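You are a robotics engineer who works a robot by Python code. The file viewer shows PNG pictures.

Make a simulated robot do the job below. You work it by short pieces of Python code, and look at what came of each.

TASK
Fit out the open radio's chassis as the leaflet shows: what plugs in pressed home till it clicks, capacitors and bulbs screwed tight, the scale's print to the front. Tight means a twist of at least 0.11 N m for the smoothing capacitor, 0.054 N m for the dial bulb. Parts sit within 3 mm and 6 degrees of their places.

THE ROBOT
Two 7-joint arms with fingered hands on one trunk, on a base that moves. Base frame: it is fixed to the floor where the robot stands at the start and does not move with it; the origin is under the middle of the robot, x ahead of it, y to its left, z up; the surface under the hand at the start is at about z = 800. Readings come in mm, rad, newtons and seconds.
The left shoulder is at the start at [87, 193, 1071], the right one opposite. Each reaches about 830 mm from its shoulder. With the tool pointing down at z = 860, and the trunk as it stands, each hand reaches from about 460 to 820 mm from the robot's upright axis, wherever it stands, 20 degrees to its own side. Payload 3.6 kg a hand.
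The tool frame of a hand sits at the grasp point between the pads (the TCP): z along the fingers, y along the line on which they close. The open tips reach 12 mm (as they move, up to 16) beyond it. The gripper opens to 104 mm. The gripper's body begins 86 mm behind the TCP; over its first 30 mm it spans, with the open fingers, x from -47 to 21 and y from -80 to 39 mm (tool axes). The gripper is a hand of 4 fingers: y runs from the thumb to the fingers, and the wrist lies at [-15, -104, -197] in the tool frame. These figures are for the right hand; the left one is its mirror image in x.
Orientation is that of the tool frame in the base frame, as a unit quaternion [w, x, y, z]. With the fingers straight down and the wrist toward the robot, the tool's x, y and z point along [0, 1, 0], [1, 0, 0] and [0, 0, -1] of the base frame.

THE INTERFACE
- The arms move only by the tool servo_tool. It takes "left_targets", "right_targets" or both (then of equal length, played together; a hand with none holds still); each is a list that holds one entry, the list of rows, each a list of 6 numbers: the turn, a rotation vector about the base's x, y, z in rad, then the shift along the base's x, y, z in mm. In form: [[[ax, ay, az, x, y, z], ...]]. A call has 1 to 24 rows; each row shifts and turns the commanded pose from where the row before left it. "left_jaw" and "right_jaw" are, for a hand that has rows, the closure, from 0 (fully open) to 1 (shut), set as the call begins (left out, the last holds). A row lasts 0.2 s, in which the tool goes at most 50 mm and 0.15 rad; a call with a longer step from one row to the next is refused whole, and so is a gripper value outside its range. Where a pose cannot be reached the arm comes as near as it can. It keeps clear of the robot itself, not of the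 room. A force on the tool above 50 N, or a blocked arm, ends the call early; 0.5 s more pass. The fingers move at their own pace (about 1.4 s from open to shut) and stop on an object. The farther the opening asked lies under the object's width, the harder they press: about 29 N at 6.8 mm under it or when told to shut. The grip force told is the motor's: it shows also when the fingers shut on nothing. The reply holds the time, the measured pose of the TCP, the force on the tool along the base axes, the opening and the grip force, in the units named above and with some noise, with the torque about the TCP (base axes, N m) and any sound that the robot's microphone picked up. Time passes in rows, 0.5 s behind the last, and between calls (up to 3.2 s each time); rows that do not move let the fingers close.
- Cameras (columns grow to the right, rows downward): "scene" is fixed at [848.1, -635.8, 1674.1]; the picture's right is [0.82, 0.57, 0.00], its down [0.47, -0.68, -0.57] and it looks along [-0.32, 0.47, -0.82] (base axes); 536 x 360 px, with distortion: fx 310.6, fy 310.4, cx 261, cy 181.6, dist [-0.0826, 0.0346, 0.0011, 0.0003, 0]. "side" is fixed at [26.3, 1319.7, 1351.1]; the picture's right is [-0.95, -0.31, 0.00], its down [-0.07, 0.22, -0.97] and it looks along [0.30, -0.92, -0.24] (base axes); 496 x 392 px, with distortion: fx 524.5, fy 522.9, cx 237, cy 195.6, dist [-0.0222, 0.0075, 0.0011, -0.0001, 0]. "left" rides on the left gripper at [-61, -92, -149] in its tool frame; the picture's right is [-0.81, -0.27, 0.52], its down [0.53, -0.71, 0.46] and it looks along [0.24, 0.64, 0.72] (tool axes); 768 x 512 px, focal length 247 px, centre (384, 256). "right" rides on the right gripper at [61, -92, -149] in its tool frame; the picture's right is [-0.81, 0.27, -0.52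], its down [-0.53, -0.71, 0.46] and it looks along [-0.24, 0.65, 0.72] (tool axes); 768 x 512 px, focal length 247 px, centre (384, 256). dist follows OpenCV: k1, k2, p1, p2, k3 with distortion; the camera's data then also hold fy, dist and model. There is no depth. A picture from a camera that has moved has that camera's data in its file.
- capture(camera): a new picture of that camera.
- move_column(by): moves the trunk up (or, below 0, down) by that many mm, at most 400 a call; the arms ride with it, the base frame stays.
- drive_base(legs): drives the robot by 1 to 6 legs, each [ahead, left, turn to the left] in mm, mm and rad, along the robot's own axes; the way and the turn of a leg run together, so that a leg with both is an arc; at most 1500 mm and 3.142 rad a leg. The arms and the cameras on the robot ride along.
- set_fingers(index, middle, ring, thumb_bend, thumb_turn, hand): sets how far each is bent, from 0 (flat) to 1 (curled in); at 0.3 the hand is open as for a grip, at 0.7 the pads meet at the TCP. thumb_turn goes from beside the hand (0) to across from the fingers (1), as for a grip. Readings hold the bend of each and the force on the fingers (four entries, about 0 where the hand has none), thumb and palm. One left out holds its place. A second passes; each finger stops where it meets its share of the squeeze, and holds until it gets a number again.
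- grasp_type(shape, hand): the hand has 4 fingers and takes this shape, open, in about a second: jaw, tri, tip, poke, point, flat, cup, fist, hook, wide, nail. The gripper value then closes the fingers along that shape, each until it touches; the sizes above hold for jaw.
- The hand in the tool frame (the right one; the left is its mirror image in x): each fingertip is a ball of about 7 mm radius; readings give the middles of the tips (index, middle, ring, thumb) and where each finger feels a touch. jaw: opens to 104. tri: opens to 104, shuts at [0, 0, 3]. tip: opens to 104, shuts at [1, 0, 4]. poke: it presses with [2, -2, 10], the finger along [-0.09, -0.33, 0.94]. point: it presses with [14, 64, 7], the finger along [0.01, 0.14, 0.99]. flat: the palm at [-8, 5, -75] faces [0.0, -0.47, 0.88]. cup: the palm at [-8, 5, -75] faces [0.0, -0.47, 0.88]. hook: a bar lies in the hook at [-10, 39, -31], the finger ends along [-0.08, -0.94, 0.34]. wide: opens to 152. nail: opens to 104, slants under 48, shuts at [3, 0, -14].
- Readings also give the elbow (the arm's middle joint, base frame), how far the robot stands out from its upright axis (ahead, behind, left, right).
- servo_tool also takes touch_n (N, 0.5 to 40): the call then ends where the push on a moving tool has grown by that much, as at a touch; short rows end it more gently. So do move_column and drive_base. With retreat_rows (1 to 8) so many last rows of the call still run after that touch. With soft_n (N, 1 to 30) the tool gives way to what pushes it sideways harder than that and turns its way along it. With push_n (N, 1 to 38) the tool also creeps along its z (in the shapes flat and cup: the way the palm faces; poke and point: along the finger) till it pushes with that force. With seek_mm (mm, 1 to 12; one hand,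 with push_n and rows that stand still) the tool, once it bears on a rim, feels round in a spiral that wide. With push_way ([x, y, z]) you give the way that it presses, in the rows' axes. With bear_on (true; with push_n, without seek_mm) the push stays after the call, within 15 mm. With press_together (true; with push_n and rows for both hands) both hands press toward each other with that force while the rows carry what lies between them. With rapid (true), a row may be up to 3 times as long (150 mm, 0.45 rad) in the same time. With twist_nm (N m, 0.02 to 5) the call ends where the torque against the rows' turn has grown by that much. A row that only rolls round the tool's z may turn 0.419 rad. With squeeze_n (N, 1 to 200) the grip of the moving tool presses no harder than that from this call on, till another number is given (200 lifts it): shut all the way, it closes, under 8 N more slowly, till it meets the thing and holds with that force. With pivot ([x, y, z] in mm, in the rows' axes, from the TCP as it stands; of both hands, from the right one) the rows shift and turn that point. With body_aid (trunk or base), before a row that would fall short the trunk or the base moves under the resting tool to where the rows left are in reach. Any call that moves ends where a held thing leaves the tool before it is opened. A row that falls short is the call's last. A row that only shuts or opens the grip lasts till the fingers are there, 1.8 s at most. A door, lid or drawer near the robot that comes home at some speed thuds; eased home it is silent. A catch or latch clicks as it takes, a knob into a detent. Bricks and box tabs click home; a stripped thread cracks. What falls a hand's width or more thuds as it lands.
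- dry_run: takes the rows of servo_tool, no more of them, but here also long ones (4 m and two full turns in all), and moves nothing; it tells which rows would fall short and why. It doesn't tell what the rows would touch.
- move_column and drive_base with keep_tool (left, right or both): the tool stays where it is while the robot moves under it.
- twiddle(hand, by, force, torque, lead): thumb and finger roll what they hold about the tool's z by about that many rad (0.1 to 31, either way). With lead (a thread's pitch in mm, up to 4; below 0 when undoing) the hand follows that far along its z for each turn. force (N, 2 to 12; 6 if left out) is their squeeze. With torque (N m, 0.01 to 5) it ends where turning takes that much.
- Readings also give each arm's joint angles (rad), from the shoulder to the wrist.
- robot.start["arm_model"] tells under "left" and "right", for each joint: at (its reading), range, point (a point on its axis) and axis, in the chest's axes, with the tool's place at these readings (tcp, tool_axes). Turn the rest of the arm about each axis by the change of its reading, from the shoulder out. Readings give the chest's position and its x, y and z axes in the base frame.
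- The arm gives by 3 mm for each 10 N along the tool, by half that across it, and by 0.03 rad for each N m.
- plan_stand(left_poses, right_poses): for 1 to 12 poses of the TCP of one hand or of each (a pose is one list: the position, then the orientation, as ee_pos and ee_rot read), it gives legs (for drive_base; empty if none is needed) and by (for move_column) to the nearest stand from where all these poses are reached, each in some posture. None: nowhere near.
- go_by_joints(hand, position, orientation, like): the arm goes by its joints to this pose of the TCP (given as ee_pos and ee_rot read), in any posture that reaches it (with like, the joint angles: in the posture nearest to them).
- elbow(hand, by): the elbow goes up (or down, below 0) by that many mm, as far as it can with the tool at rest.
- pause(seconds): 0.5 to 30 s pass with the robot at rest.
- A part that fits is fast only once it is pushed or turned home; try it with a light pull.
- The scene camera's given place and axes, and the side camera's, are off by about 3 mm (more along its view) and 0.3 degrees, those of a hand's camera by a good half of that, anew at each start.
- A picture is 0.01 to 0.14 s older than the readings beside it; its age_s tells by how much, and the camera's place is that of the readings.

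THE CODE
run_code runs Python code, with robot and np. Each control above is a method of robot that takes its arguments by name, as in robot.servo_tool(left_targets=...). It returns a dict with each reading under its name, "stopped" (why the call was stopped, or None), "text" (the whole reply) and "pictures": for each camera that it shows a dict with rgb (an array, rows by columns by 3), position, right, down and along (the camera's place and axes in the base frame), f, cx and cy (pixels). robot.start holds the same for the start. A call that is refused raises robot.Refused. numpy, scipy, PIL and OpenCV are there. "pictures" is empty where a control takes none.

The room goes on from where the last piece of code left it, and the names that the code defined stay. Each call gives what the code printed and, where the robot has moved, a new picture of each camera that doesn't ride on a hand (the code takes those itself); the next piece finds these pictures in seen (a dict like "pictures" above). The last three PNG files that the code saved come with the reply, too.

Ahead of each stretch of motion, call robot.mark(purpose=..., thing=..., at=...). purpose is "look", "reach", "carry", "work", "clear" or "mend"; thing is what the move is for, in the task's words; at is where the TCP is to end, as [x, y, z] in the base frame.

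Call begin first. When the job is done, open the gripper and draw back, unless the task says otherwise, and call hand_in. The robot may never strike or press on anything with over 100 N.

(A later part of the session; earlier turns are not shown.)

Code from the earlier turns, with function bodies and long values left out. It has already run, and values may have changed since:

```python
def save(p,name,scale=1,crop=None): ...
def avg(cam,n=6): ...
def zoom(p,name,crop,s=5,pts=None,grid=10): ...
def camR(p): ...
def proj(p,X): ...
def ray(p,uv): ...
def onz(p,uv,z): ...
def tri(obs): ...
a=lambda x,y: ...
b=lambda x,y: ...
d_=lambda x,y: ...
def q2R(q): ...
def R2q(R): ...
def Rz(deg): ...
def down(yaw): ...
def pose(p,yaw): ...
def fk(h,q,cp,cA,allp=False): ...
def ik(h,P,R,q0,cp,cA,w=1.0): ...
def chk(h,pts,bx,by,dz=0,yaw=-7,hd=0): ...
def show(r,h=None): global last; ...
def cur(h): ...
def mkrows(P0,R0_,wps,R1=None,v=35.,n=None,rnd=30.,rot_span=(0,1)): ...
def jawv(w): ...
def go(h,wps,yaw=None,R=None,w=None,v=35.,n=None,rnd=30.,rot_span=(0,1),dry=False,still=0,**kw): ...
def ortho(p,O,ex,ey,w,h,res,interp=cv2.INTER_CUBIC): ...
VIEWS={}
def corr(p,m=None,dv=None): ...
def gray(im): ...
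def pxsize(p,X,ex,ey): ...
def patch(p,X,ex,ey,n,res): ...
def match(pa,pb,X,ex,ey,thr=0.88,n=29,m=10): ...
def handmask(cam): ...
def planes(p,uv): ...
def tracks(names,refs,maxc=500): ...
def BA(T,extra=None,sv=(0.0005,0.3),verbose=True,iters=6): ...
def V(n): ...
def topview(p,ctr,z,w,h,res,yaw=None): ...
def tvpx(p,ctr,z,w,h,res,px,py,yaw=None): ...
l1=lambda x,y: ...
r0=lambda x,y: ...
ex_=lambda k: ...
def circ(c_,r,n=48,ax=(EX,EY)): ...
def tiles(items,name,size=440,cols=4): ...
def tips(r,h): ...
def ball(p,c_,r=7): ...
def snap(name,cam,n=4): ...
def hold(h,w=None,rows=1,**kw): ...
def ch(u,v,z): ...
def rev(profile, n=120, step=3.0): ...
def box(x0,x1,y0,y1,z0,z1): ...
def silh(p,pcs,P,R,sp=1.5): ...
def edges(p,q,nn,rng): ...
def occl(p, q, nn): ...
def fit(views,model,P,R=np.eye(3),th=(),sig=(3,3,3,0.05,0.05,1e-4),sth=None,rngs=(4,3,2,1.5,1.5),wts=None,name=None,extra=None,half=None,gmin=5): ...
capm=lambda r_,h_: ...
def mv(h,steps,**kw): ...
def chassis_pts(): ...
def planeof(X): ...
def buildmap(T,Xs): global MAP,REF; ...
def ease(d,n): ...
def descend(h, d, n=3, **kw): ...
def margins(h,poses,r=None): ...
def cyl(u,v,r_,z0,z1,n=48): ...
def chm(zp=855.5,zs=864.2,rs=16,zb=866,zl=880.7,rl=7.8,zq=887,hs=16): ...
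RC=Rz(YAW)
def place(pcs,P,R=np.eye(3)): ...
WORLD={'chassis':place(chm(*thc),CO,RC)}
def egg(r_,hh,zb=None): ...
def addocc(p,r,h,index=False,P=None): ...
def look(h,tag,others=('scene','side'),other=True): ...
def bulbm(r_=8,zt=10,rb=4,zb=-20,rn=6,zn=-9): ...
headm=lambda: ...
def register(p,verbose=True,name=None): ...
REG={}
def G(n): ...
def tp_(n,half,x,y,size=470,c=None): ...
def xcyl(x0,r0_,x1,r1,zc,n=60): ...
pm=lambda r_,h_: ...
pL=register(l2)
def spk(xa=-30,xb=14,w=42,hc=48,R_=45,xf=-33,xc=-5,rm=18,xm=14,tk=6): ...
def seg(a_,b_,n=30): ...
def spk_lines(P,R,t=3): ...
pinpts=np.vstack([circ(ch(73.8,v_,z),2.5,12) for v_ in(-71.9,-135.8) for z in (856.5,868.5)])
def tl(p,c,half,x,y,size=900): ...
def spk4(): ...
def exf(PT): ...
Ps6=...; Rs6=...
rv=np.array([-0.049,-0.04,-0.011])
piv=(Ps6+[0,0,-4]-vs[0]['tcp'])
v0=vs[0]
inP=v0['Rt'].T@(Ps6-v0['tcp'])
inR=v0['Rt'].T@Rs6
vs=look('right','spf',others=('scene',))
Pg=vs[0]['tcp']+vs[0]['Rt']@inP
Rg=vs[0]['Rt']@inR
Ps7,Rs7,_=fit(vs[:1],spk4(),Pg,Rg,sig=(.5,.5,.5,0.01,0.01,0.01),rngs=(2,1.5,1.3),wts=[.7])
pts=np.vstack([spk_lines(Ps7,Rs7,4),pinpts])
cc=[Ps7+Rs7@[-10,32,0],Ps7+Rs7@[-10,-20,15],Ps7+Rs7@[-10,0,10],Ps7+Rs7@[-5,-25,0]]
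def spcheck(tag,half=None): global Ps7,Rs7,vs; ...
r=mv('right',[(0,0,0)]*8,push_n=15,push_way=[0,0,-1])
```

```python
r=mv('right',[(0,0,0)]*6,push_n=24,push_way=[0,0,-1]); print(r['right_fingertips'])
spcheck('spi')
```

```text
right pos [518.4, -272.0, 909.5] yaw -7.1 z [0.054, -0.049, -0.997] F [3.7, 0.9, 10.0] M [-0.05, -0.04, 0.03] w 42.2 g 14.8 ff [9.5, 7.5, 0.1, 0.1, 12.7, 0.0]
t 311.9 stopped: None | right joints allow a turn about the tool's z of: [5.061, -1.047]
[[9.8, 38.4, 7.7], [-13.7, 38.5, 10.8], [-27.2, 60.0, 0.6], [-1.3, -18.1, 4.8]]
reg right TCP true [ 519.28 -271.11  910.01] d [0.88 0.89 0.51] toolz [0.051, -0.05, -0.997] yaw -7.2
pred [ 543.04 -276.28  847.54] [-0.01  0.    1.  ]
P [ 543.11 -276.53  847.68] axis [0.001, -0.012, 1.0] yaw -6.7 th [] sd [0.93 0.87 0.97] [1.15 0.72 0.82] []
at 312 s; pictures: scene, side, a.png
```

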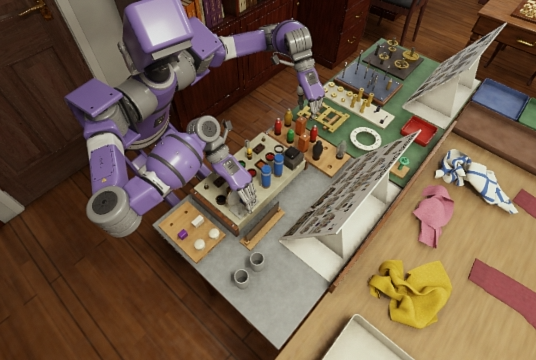

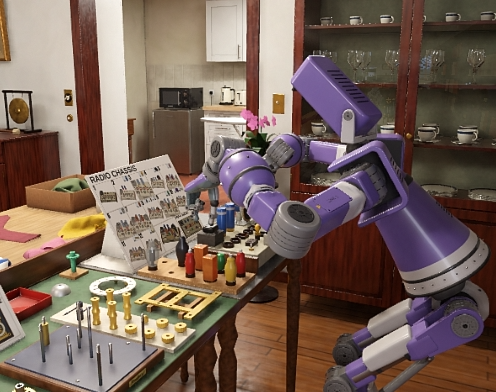

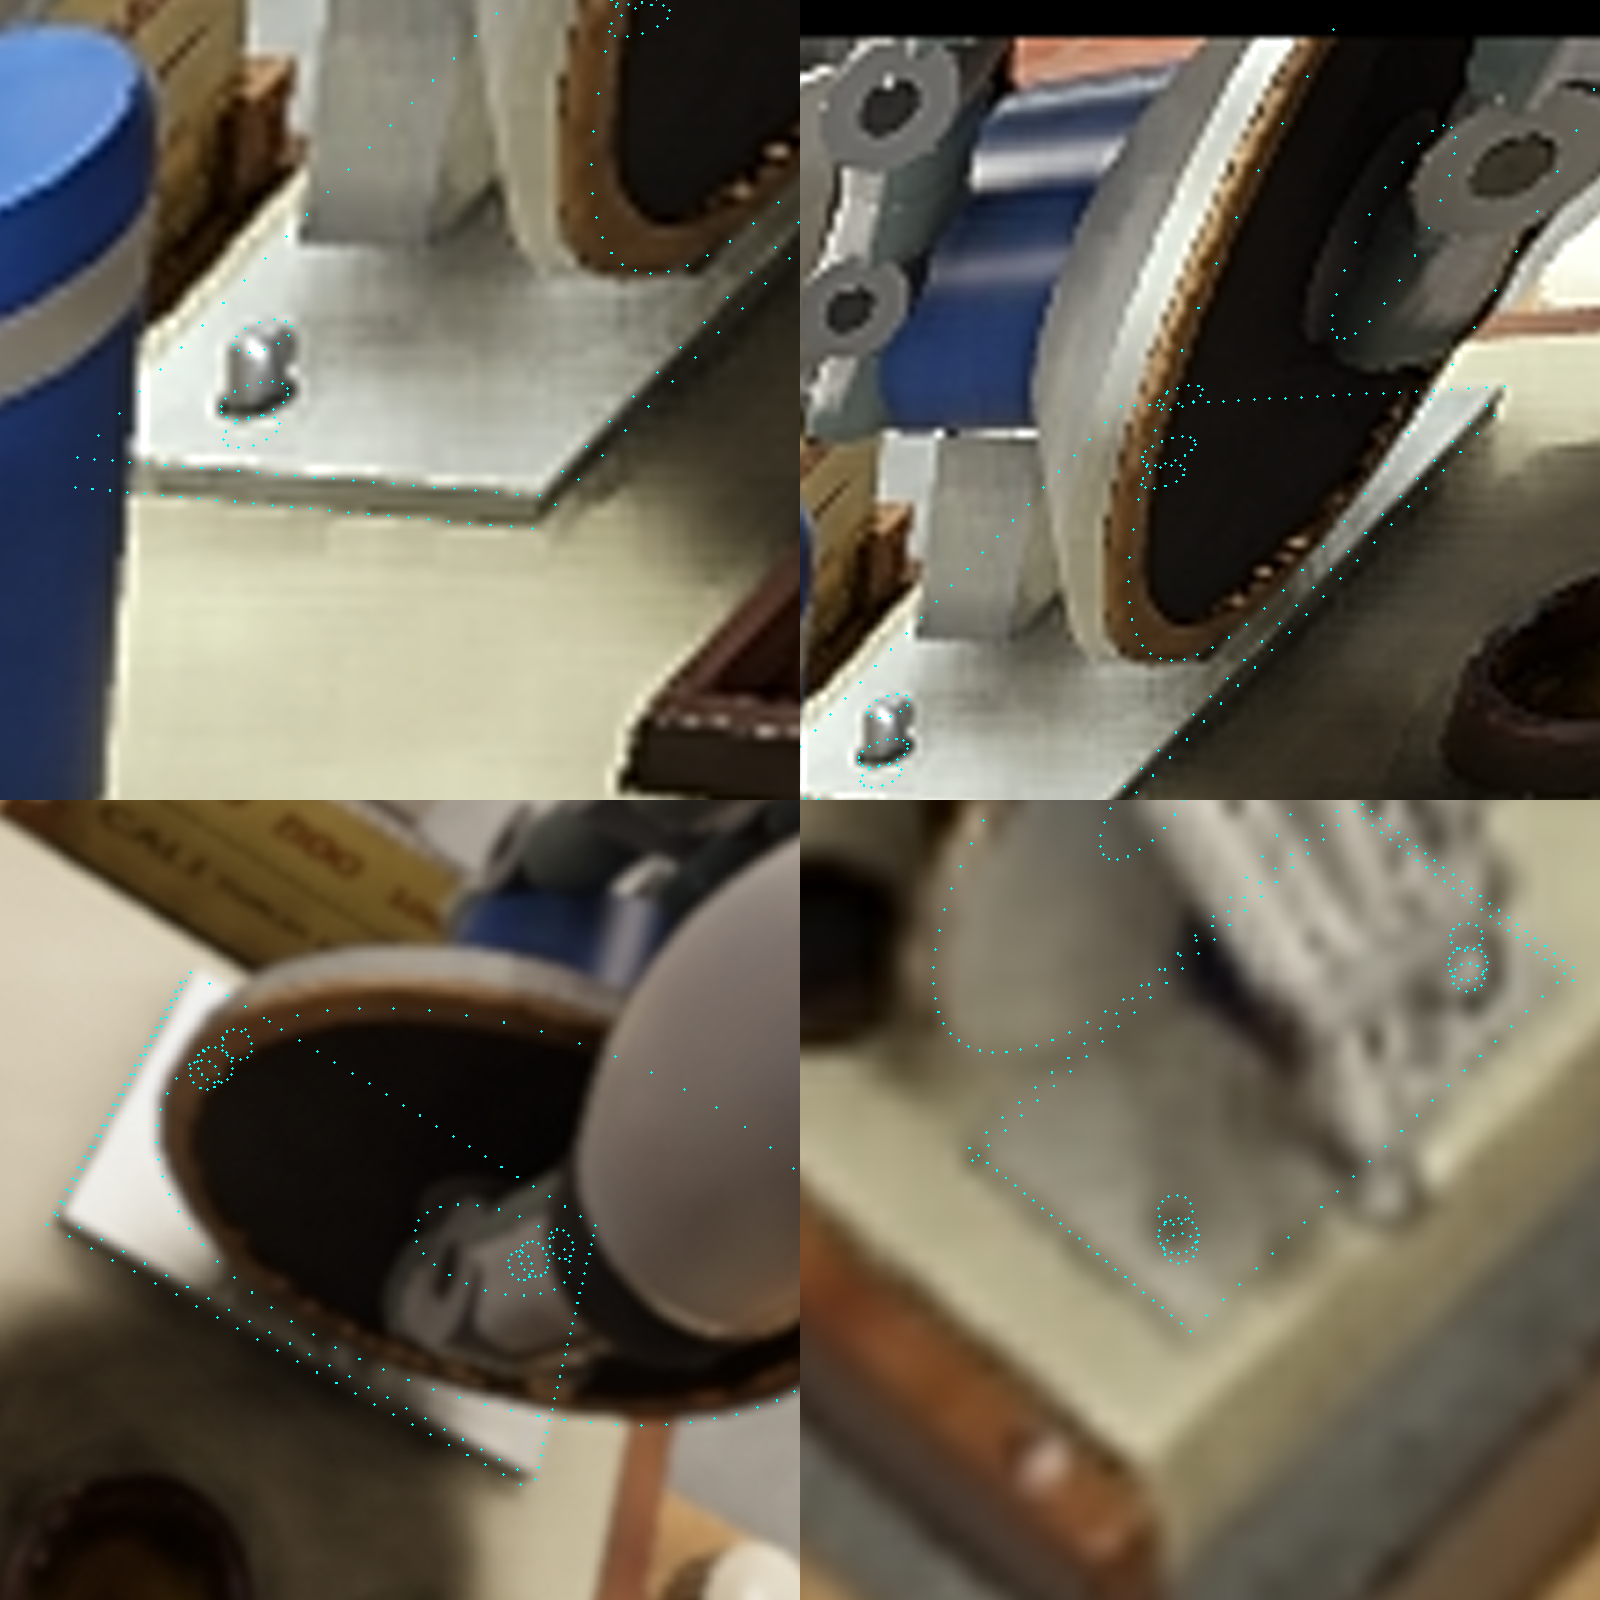

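```python
robot.mark(purpose='clear',thing='loudspeaker',at=[560,-400,990])
r=mv('right',[(0,0,1.5),(0,0,1.0)])
r=robot.set_fingers(index=0.36,middle=0.36,thumb_bend=0.47,hand='right'); show(r,'right'); print(r['right_fingertips'])
vs=look('right','spj',others=('scene',))
goal=ch(73.8,-103.85,860.5); pts=np.vstack([spk_lines(goal,RC,4),pinpts])
cc=[goal+[-10,32,0],goal+[-10,-20,15],goal+[-10,0,10],goal+[-5,-25,0]]
tiles([(vs[1],cc[1],70,pts),(vs[0],cc[2],90,pts)],'a.png',800,2)
```

```text
right pos [518.9, -271.6, 909.1] yaw -7.1 z [0.044, -0.047, -0.998] F [3.0, 0.5, 7.4] M [-0.08, -0.01, 0.06] w 41.9 g 16.0 ff [9.5, 8.2, 0.0, 0.0, 13.9, 0.1]
t 312.4 stopped: None | right joints allow a turn about the tool's z of: [5.061, -1.047]
right pos [516.8, -271.6, 905.1] yaw -7.2 z [0.04, -0.045, -0.998] F [0.0, -0.6, 0.2] M [-0.02, -0.02, 0.0] w 78.8 g 0.0 ff [0.1, 0.0, 0.1, 0.0, 0.0, 0.0]
t 313.7 stopped: None | 
[[7.3, 52.4, 3.7], [-12.5, 54.6, 6.1], [-27.2, 60.0, 0.6], [-4.5, -40.5, 3.2]]
reg right TCP true [ 516.86 -270.77  906.66] d [0.06 0.83 1.56] toolz [0.036, -0.049, -0.998] yaw -7.1
at 314 s; pictures: scene, side, a.png
```

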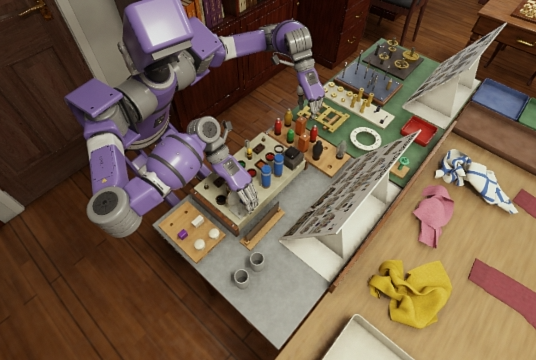

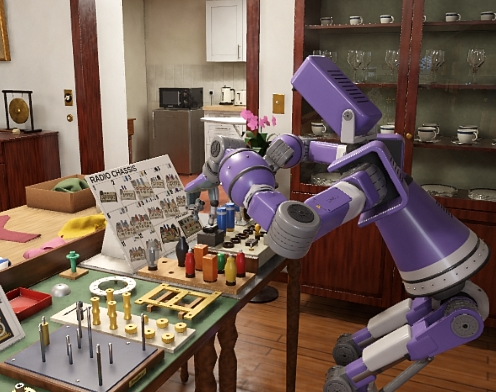

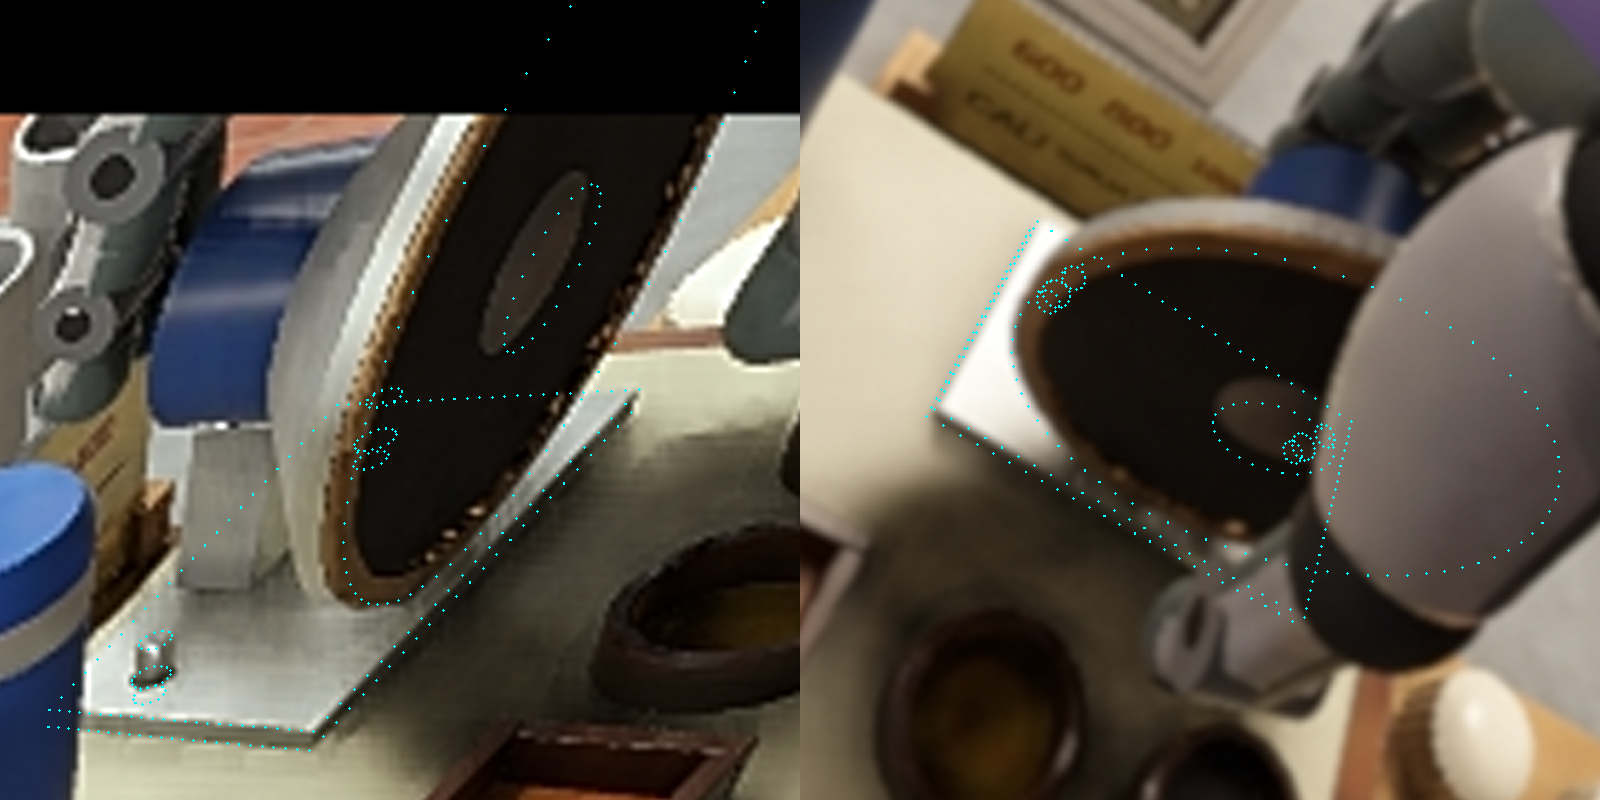

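```python
WORLD['spk']=place(spk4(),ch(74.3,-103.85,860.5),RC)
P,R=cur('right')
wp=[(P[0]-1,P[1],990),(515,-430,975)]
go('right',wp,yaw=20,dry=True,v=32,rnd=25,rot_span=(0.35,1))
r=go('right',wp,yaw=20,v=32,rnd=22,rot_span=(0.35,1))
robot.mark(purpose='reach',thing='red valve',at=[426,71,865])
r=robot.drive_base(legs=[[-115,30,0]]); show(r); print(r['robot x, y, heading'])
vs=look('left','v0')
save(vs[0],'a.png',2); save(vs[1],'b.png',2)
```

```text
every row is in reach
right fingertips at the last pose, as now bent (base frame): [[563.0, -405.0, 971.0], [571.0, -423.0, 969.0], [581.0, -435.0, 975.0], [479.0, -448.0, 972.0]]
right pos [516.1, -430.5, 975.8] yaw 20.0 z [0.004, -0.001, -1.0] F [-0.3, -0.4, 0.5] M [-0.02, 0.02, 0.02] w 74.1 g 0.2 ff [0.0, 0.0, 0.1, 0.0, 0.0, 0.0]
t 316.1 stopped: None | right joints allow a turn about the tool's z of: [5.76, -0.175]
left pos [410.3, 110.4, 965.2] yaw -25.4 z [0.003, -0.001, -1.0] F [0.4, 0.0, -0.1] M [0.01, -0.03, 0.01] w 41.3 g 0.1 ff [0.0, 0.0, 0.0, 0.0, 0.0, 0.0]
right pos [400.1, -401.4, 975.6] yaw 19.8 z [0.006, -0.002, -1.0] F [0.2, 0.1, 0.4] M [0.01, -0.01, 0.04] w 74.1 g 0.0 ff [0.0, 0.0, 0.0, 0.0, 0.0, 0.0]
t 317.7 stopped: None | 
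[-78.4, -149.4, 0.002]
reg left TCP true [411.41 111.3  965.05] d [ 1.11  0.9  -0.15] toolz [0.003, -0.0, -1.0] yaw -25.5
at 318 s; pictures: scene, side, a.png, b.png
```

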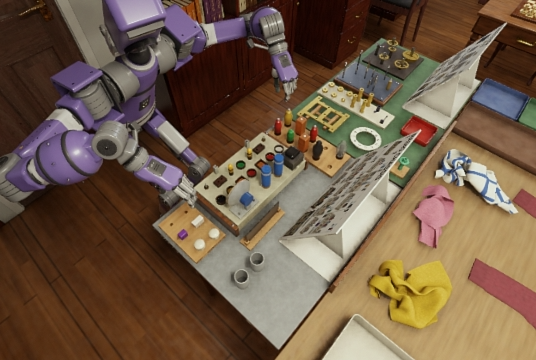

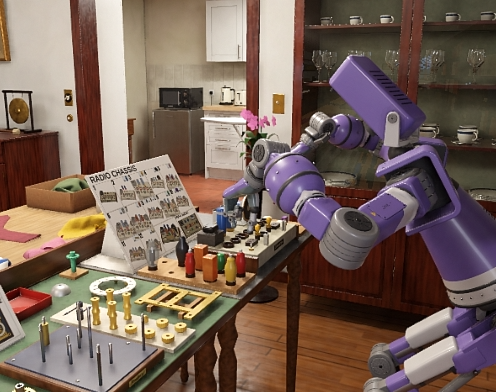

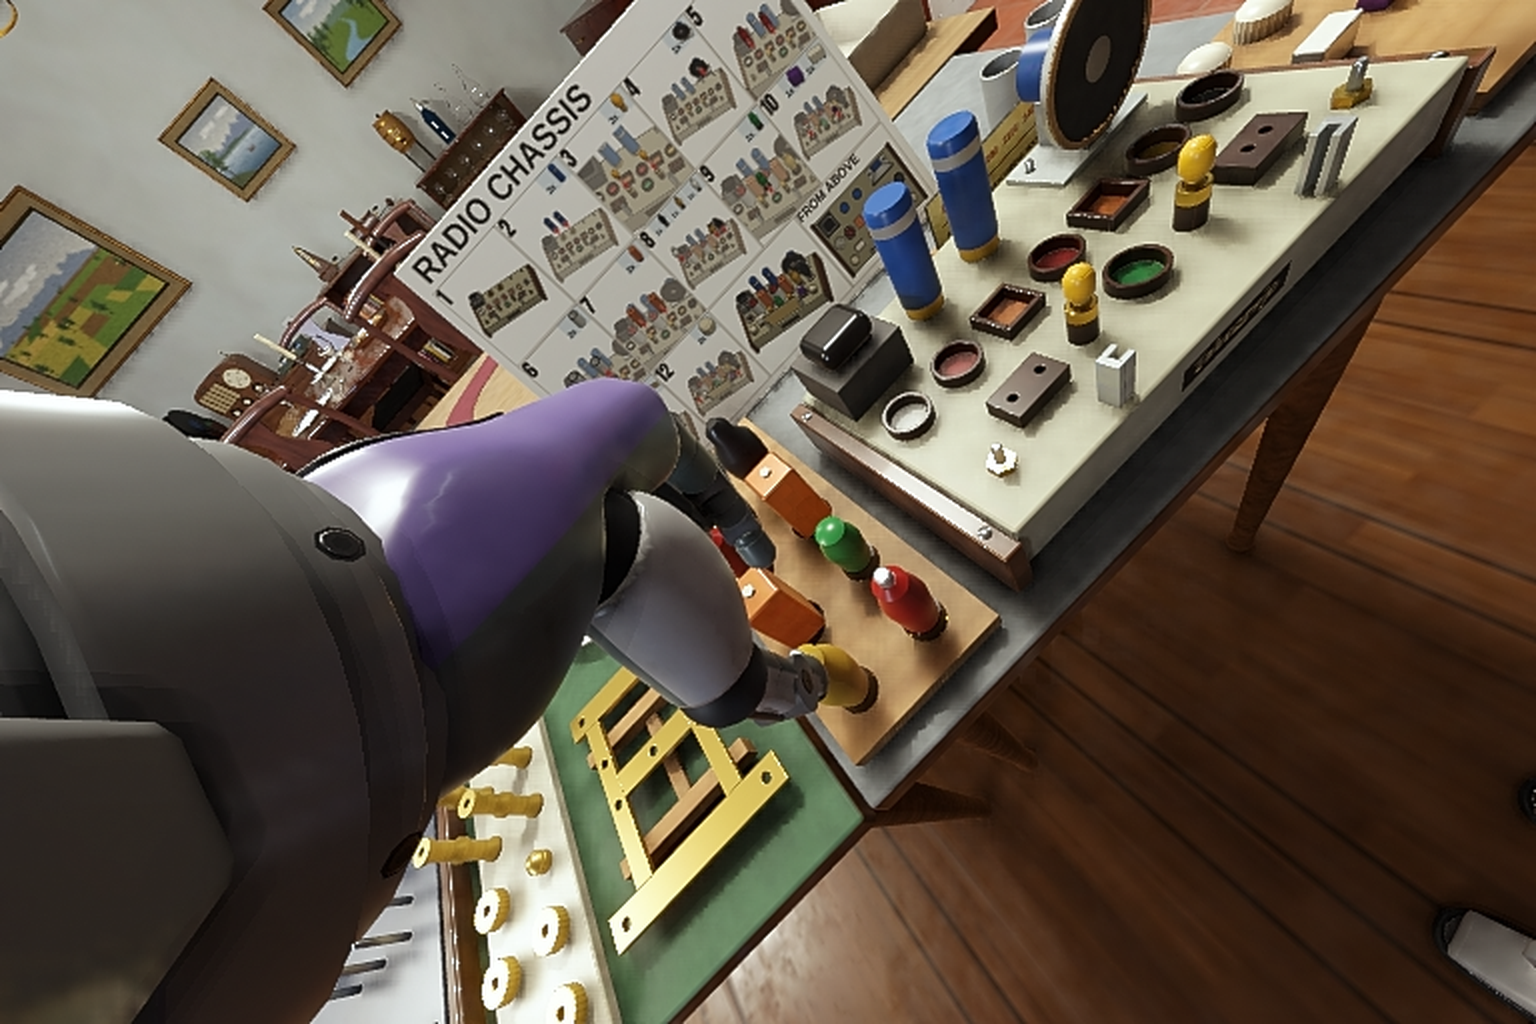

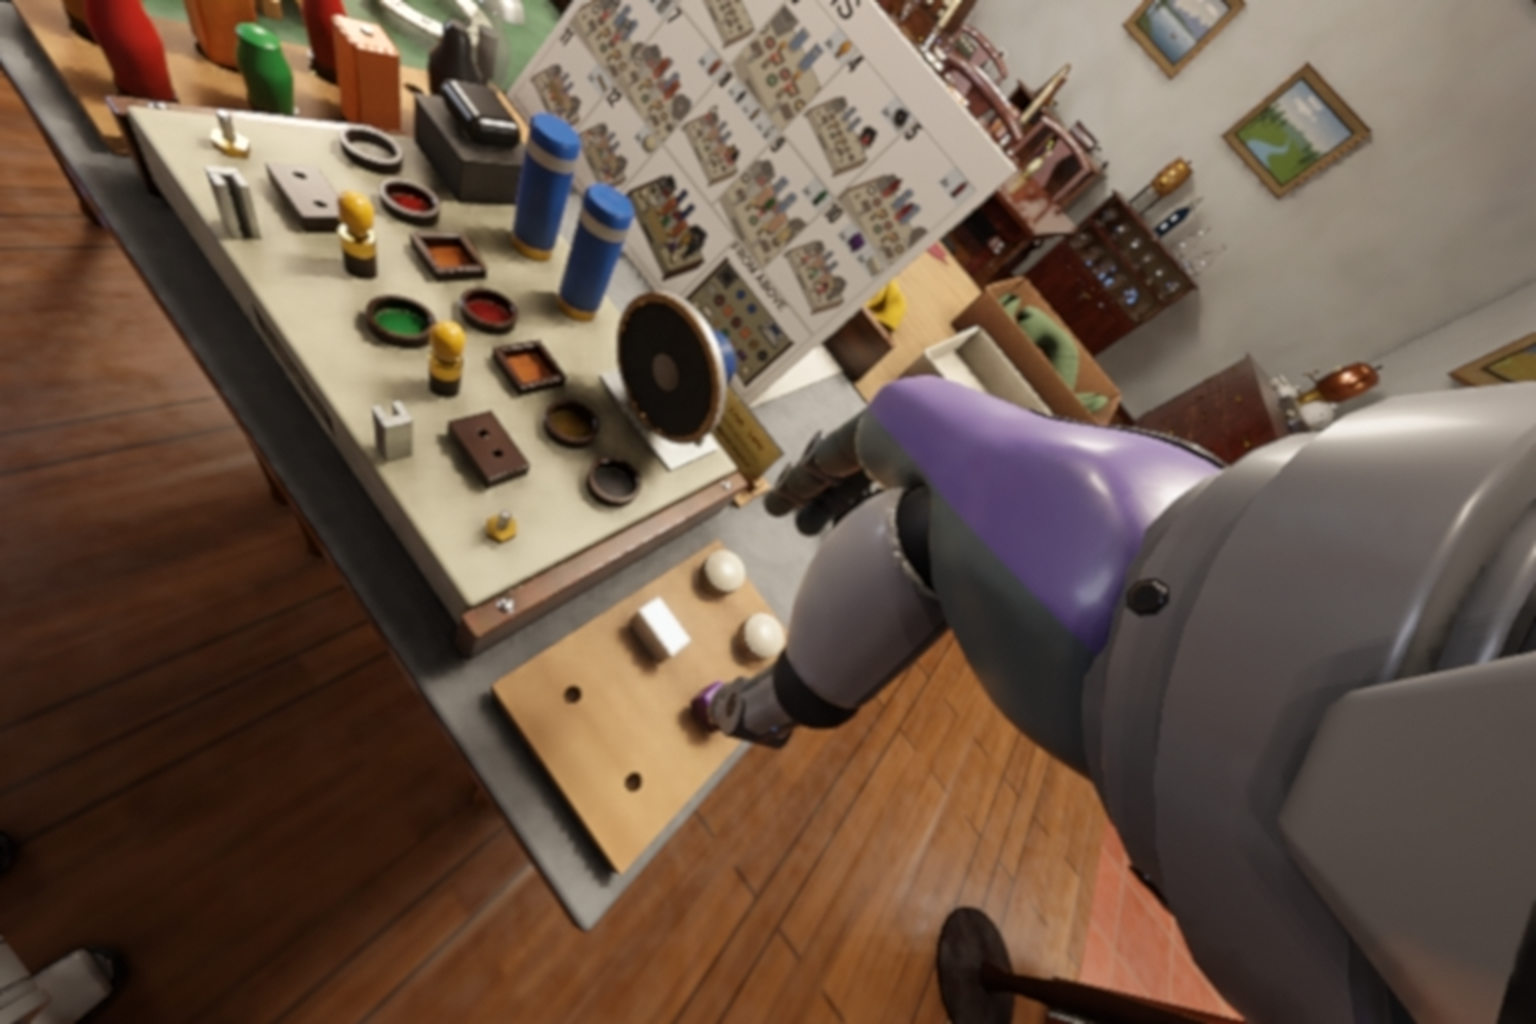

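```python
REG['v0h']=vs[0]; REG['v0o']=vs[1]
it=[]
for c_ in [(426,71.4,850),(434,130,850),(487,65,845),(672,100,850)]:
    c_=np.array(c_,float)
    ax=np.vstack([seg(c_*[1,1,0]+[0,0,800],c_*[1,1,0]+[0,0,900],11)])
    if c_[0]<600: it+=[(G('v0h'),c_,40,ax),(G('R0'),c_,35,ax),(G('v0o'),c_,45,ax),(G('D0'),c_,25,ax)]
    else: it+=[(G('c2ah'),c_,45,ax),(G('L0'),c_,25,ax),(G('R0'),c_,30,ax),(G('D0'),c_,25,ax)]
tiles(it,'a.png',460,4)
```

```text
at 318 s; pictures: a.png
```

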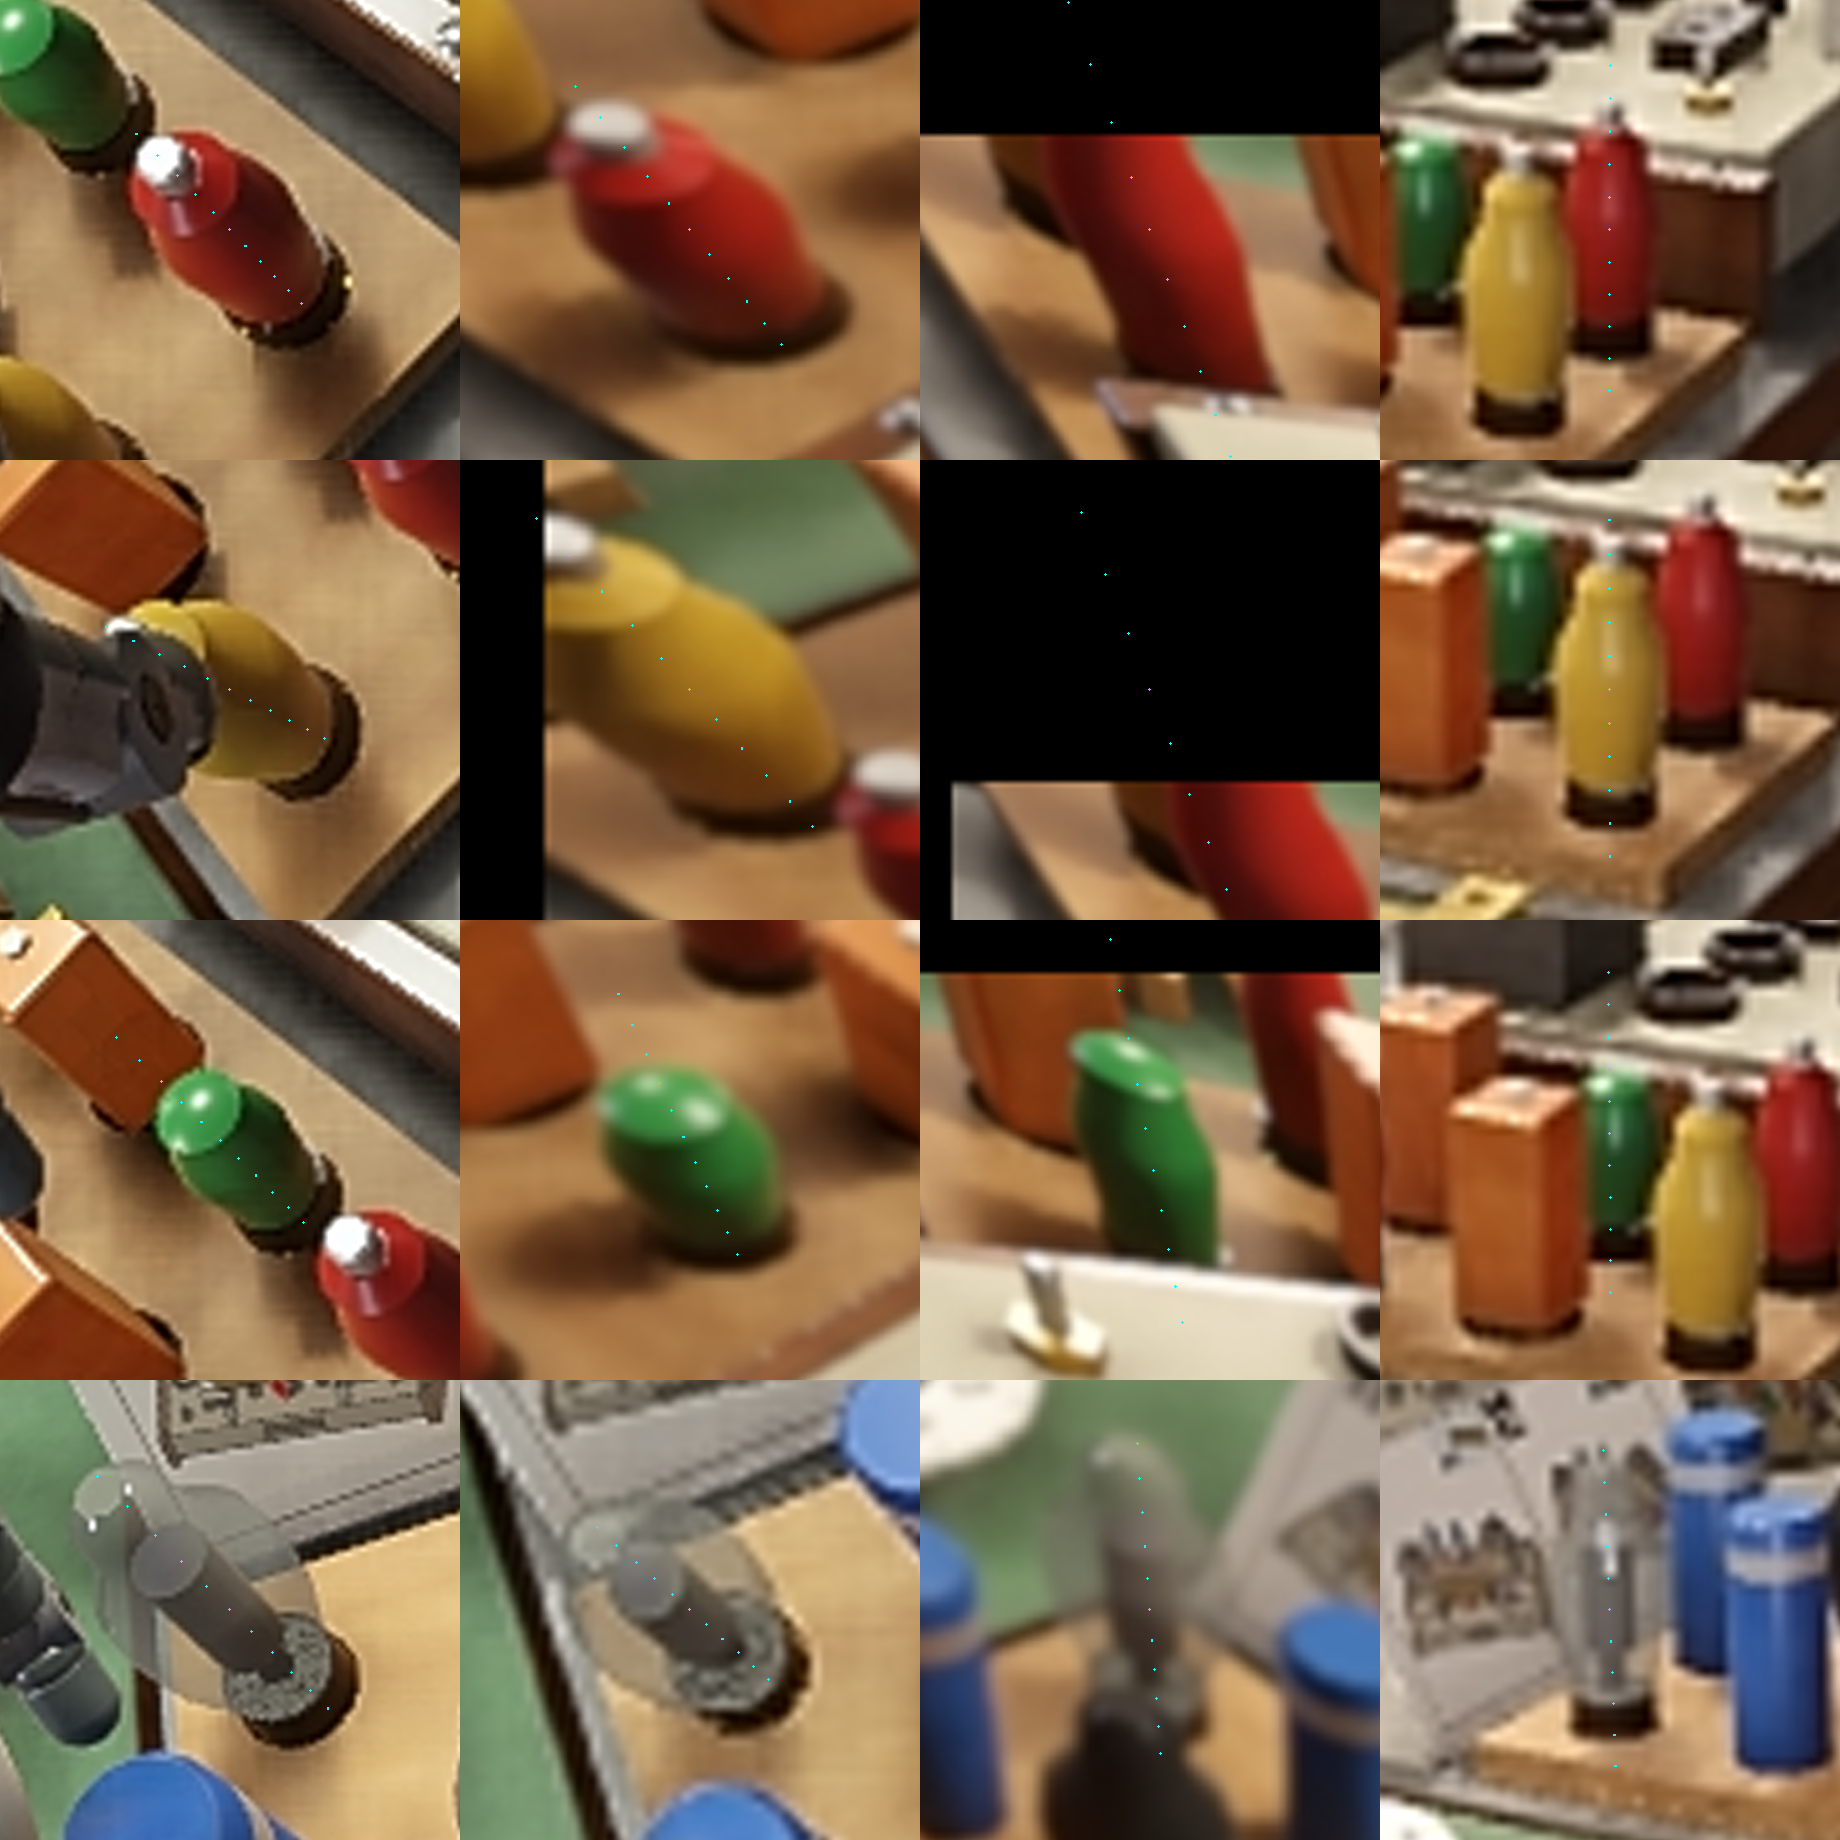

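```python
pL['occ']=[]; addocc(pL,VIEWS['spL2']['read'],'left',True,pL['tcp']); REG['spL2']=pL
addocc(G('v0h'),VIEWS['v0h']['read'],'left',True,G('v0h')['tcp'])
for n in ('L0','L1','L2','c2ah'): G(n)
def redm(z2=-12,r2=10.5,z1=-38,r1=14,zb=-64,rb=12.3,rn=11.5,ze=-74):
    return rev([(0,3.6),(-1,4.2),(-6,4.2)],40)+rev([(-6,5),(z2,r2),((z1+z2)/2,(r1+r2)/2+0.35),(z1,r1),((z1+zb)/2,(r1+rn)/2+0.3),(zb,rn)],60)+rev([(zb,rb),(ze,rb)],60)
UP=dict(sig=(3,3,3,1e-3,1e-3,1e-4))
PrA,_,thr=fit([G('v0h'),pL,G('L0'),G('L1'),G('R0'),G('D0')],lambda *a:redm(*a),(426,71.4,887),th=(-12,10.5,-38,14,-64,12.3,11.5),sth=(2,1,4,1,2,.3,1),wts=[1,1,1,1,.5,.5],name='a.png',rngs=(3,2,1.5,1.3),**UP)
PrB,_,_=fit([G('c2ah'),G('L0'),G('R0'),G('D0')],redm(*thr),(552.3,116.1,PrA[2]),wts=[1,1,.5,.5],name='b.png',rngs=(3,2,1.5,1.3),**UP)
```

```text
P [426.25  71.13 886.34] axis [-0.0, 0.0, 1.0] yaw 0.0 th [-10.63  10.19 -35.    13.8  -63.98  13.13  10.83] sd [0.08 0.07 0.84] [0.06 0.06 0.01] [1.11 0.3  1.38 0.08 1.87 0.18 0.72]
P [552.23 115.55 887.75] axis [0.0, 0.0, 1.0] yaw -0.0 th [] sd [0.1  0.24 0.5 ] [0.06 0.06 0.01] []
at 318 s; pictures: a.png, b.png
```

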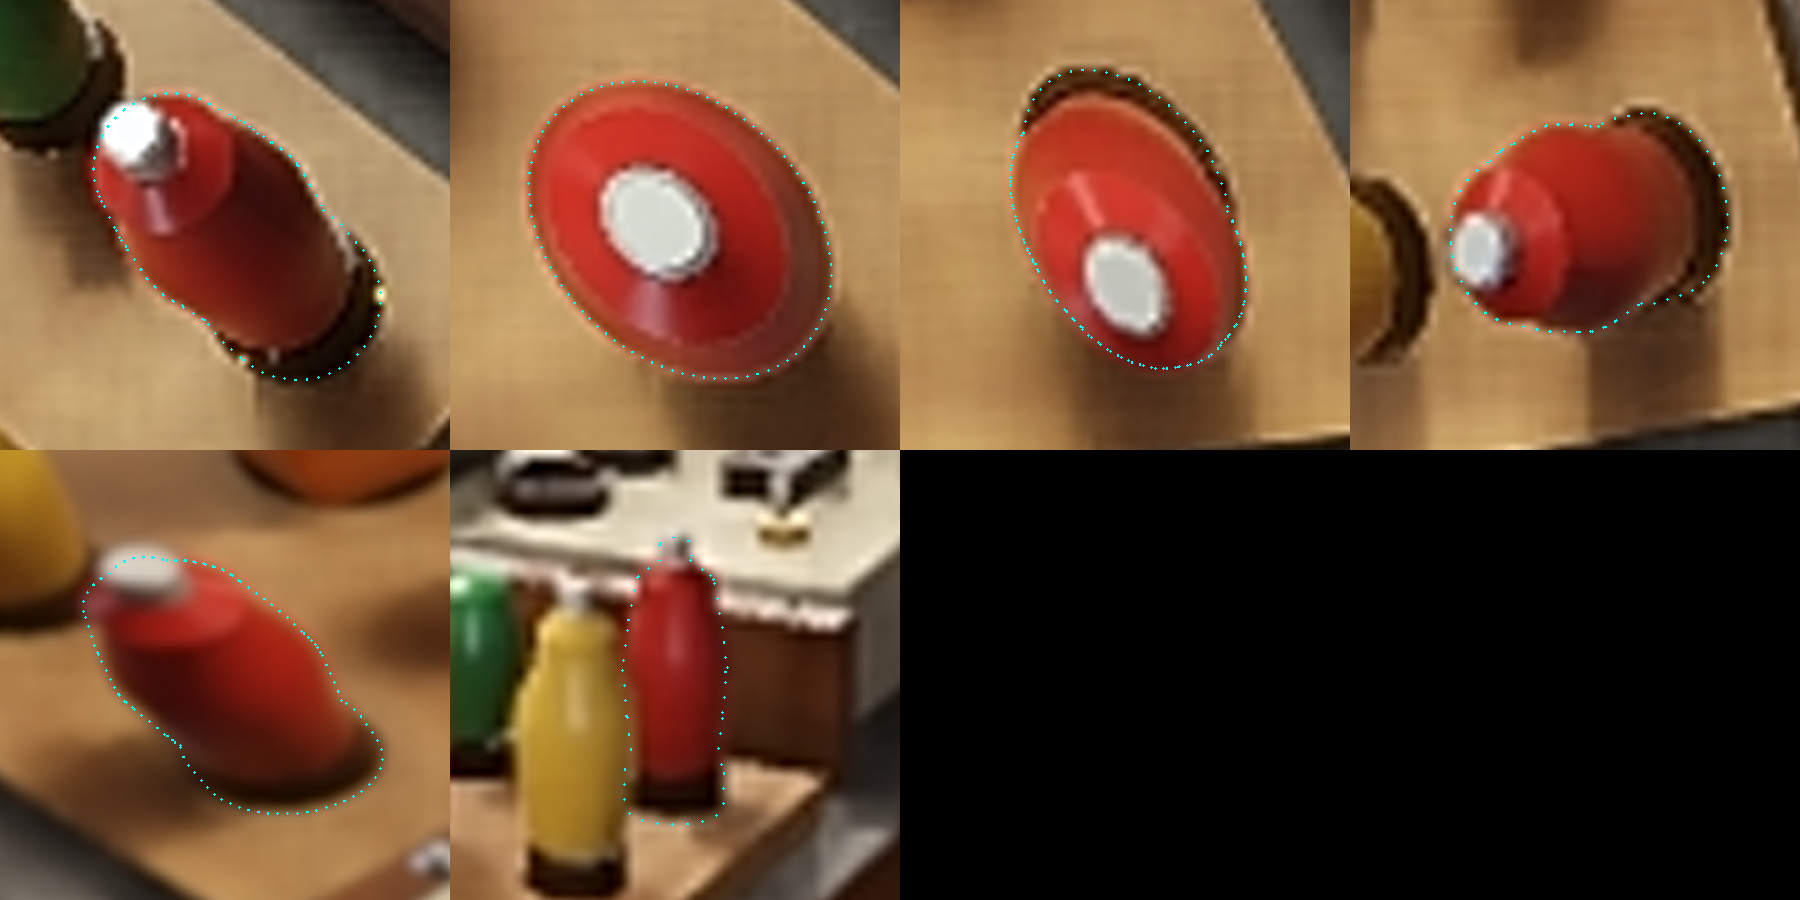

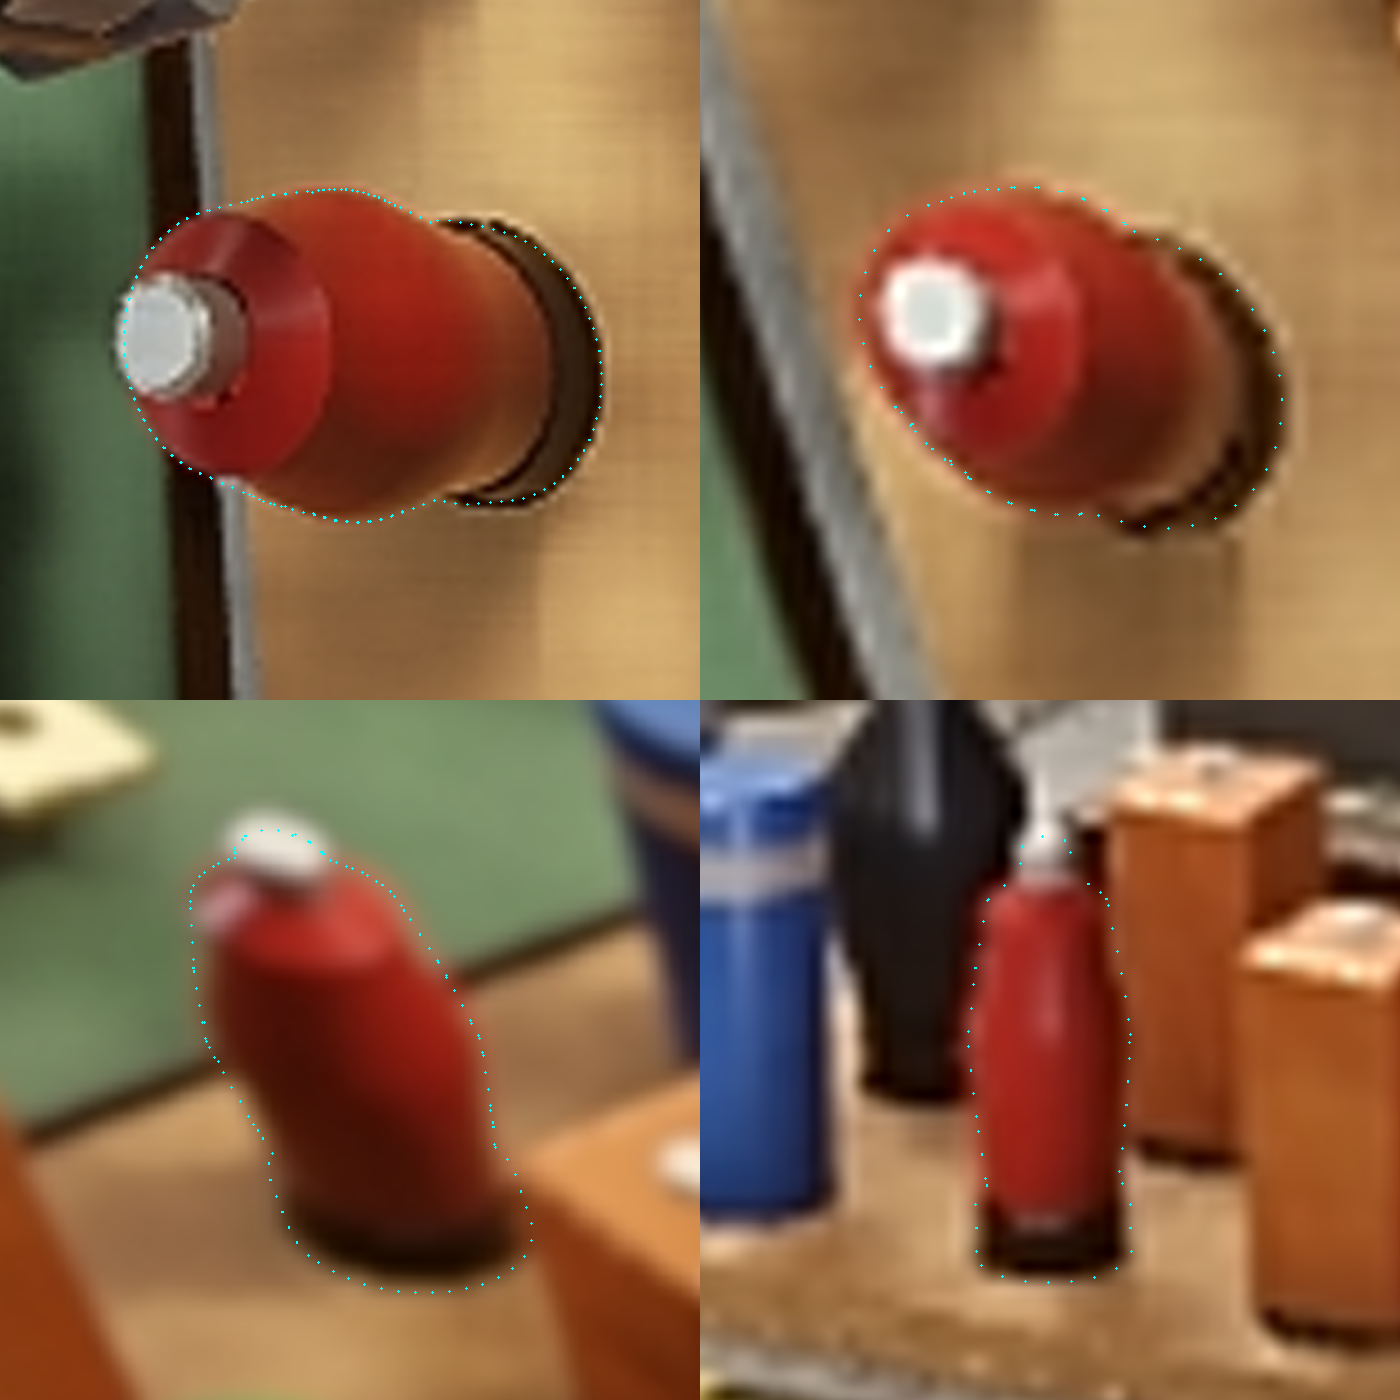

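```python
it=[]
for n,h,x in [('b1go','right',-10),('b1do','right',-10),('c1cside','left',25),('c2dside','left',25)]:
    p=G(n); rd=VIEWS[n]['read']; P=np.array(rd[h+'_ee_pos']);R=q2R(rd[h+'_ee_rot'])
    g=np.array([P+R@np.array([x,y,z]) for y in range(-40,51,10) for z in range(-60,1,10)]+[P+R@np.array([x,y,-30]) for y in np.arange(-40,50,1.)]+[P+R@np.array([x,0,z]) for z in np.arange(-60,0,1.)])
    it.append((p,P+[0,0,30],70 if h=='right' else 25,g))
tiles(it,'a.png',800,2)
```

```text
at 318 s; pictures: a.png
```

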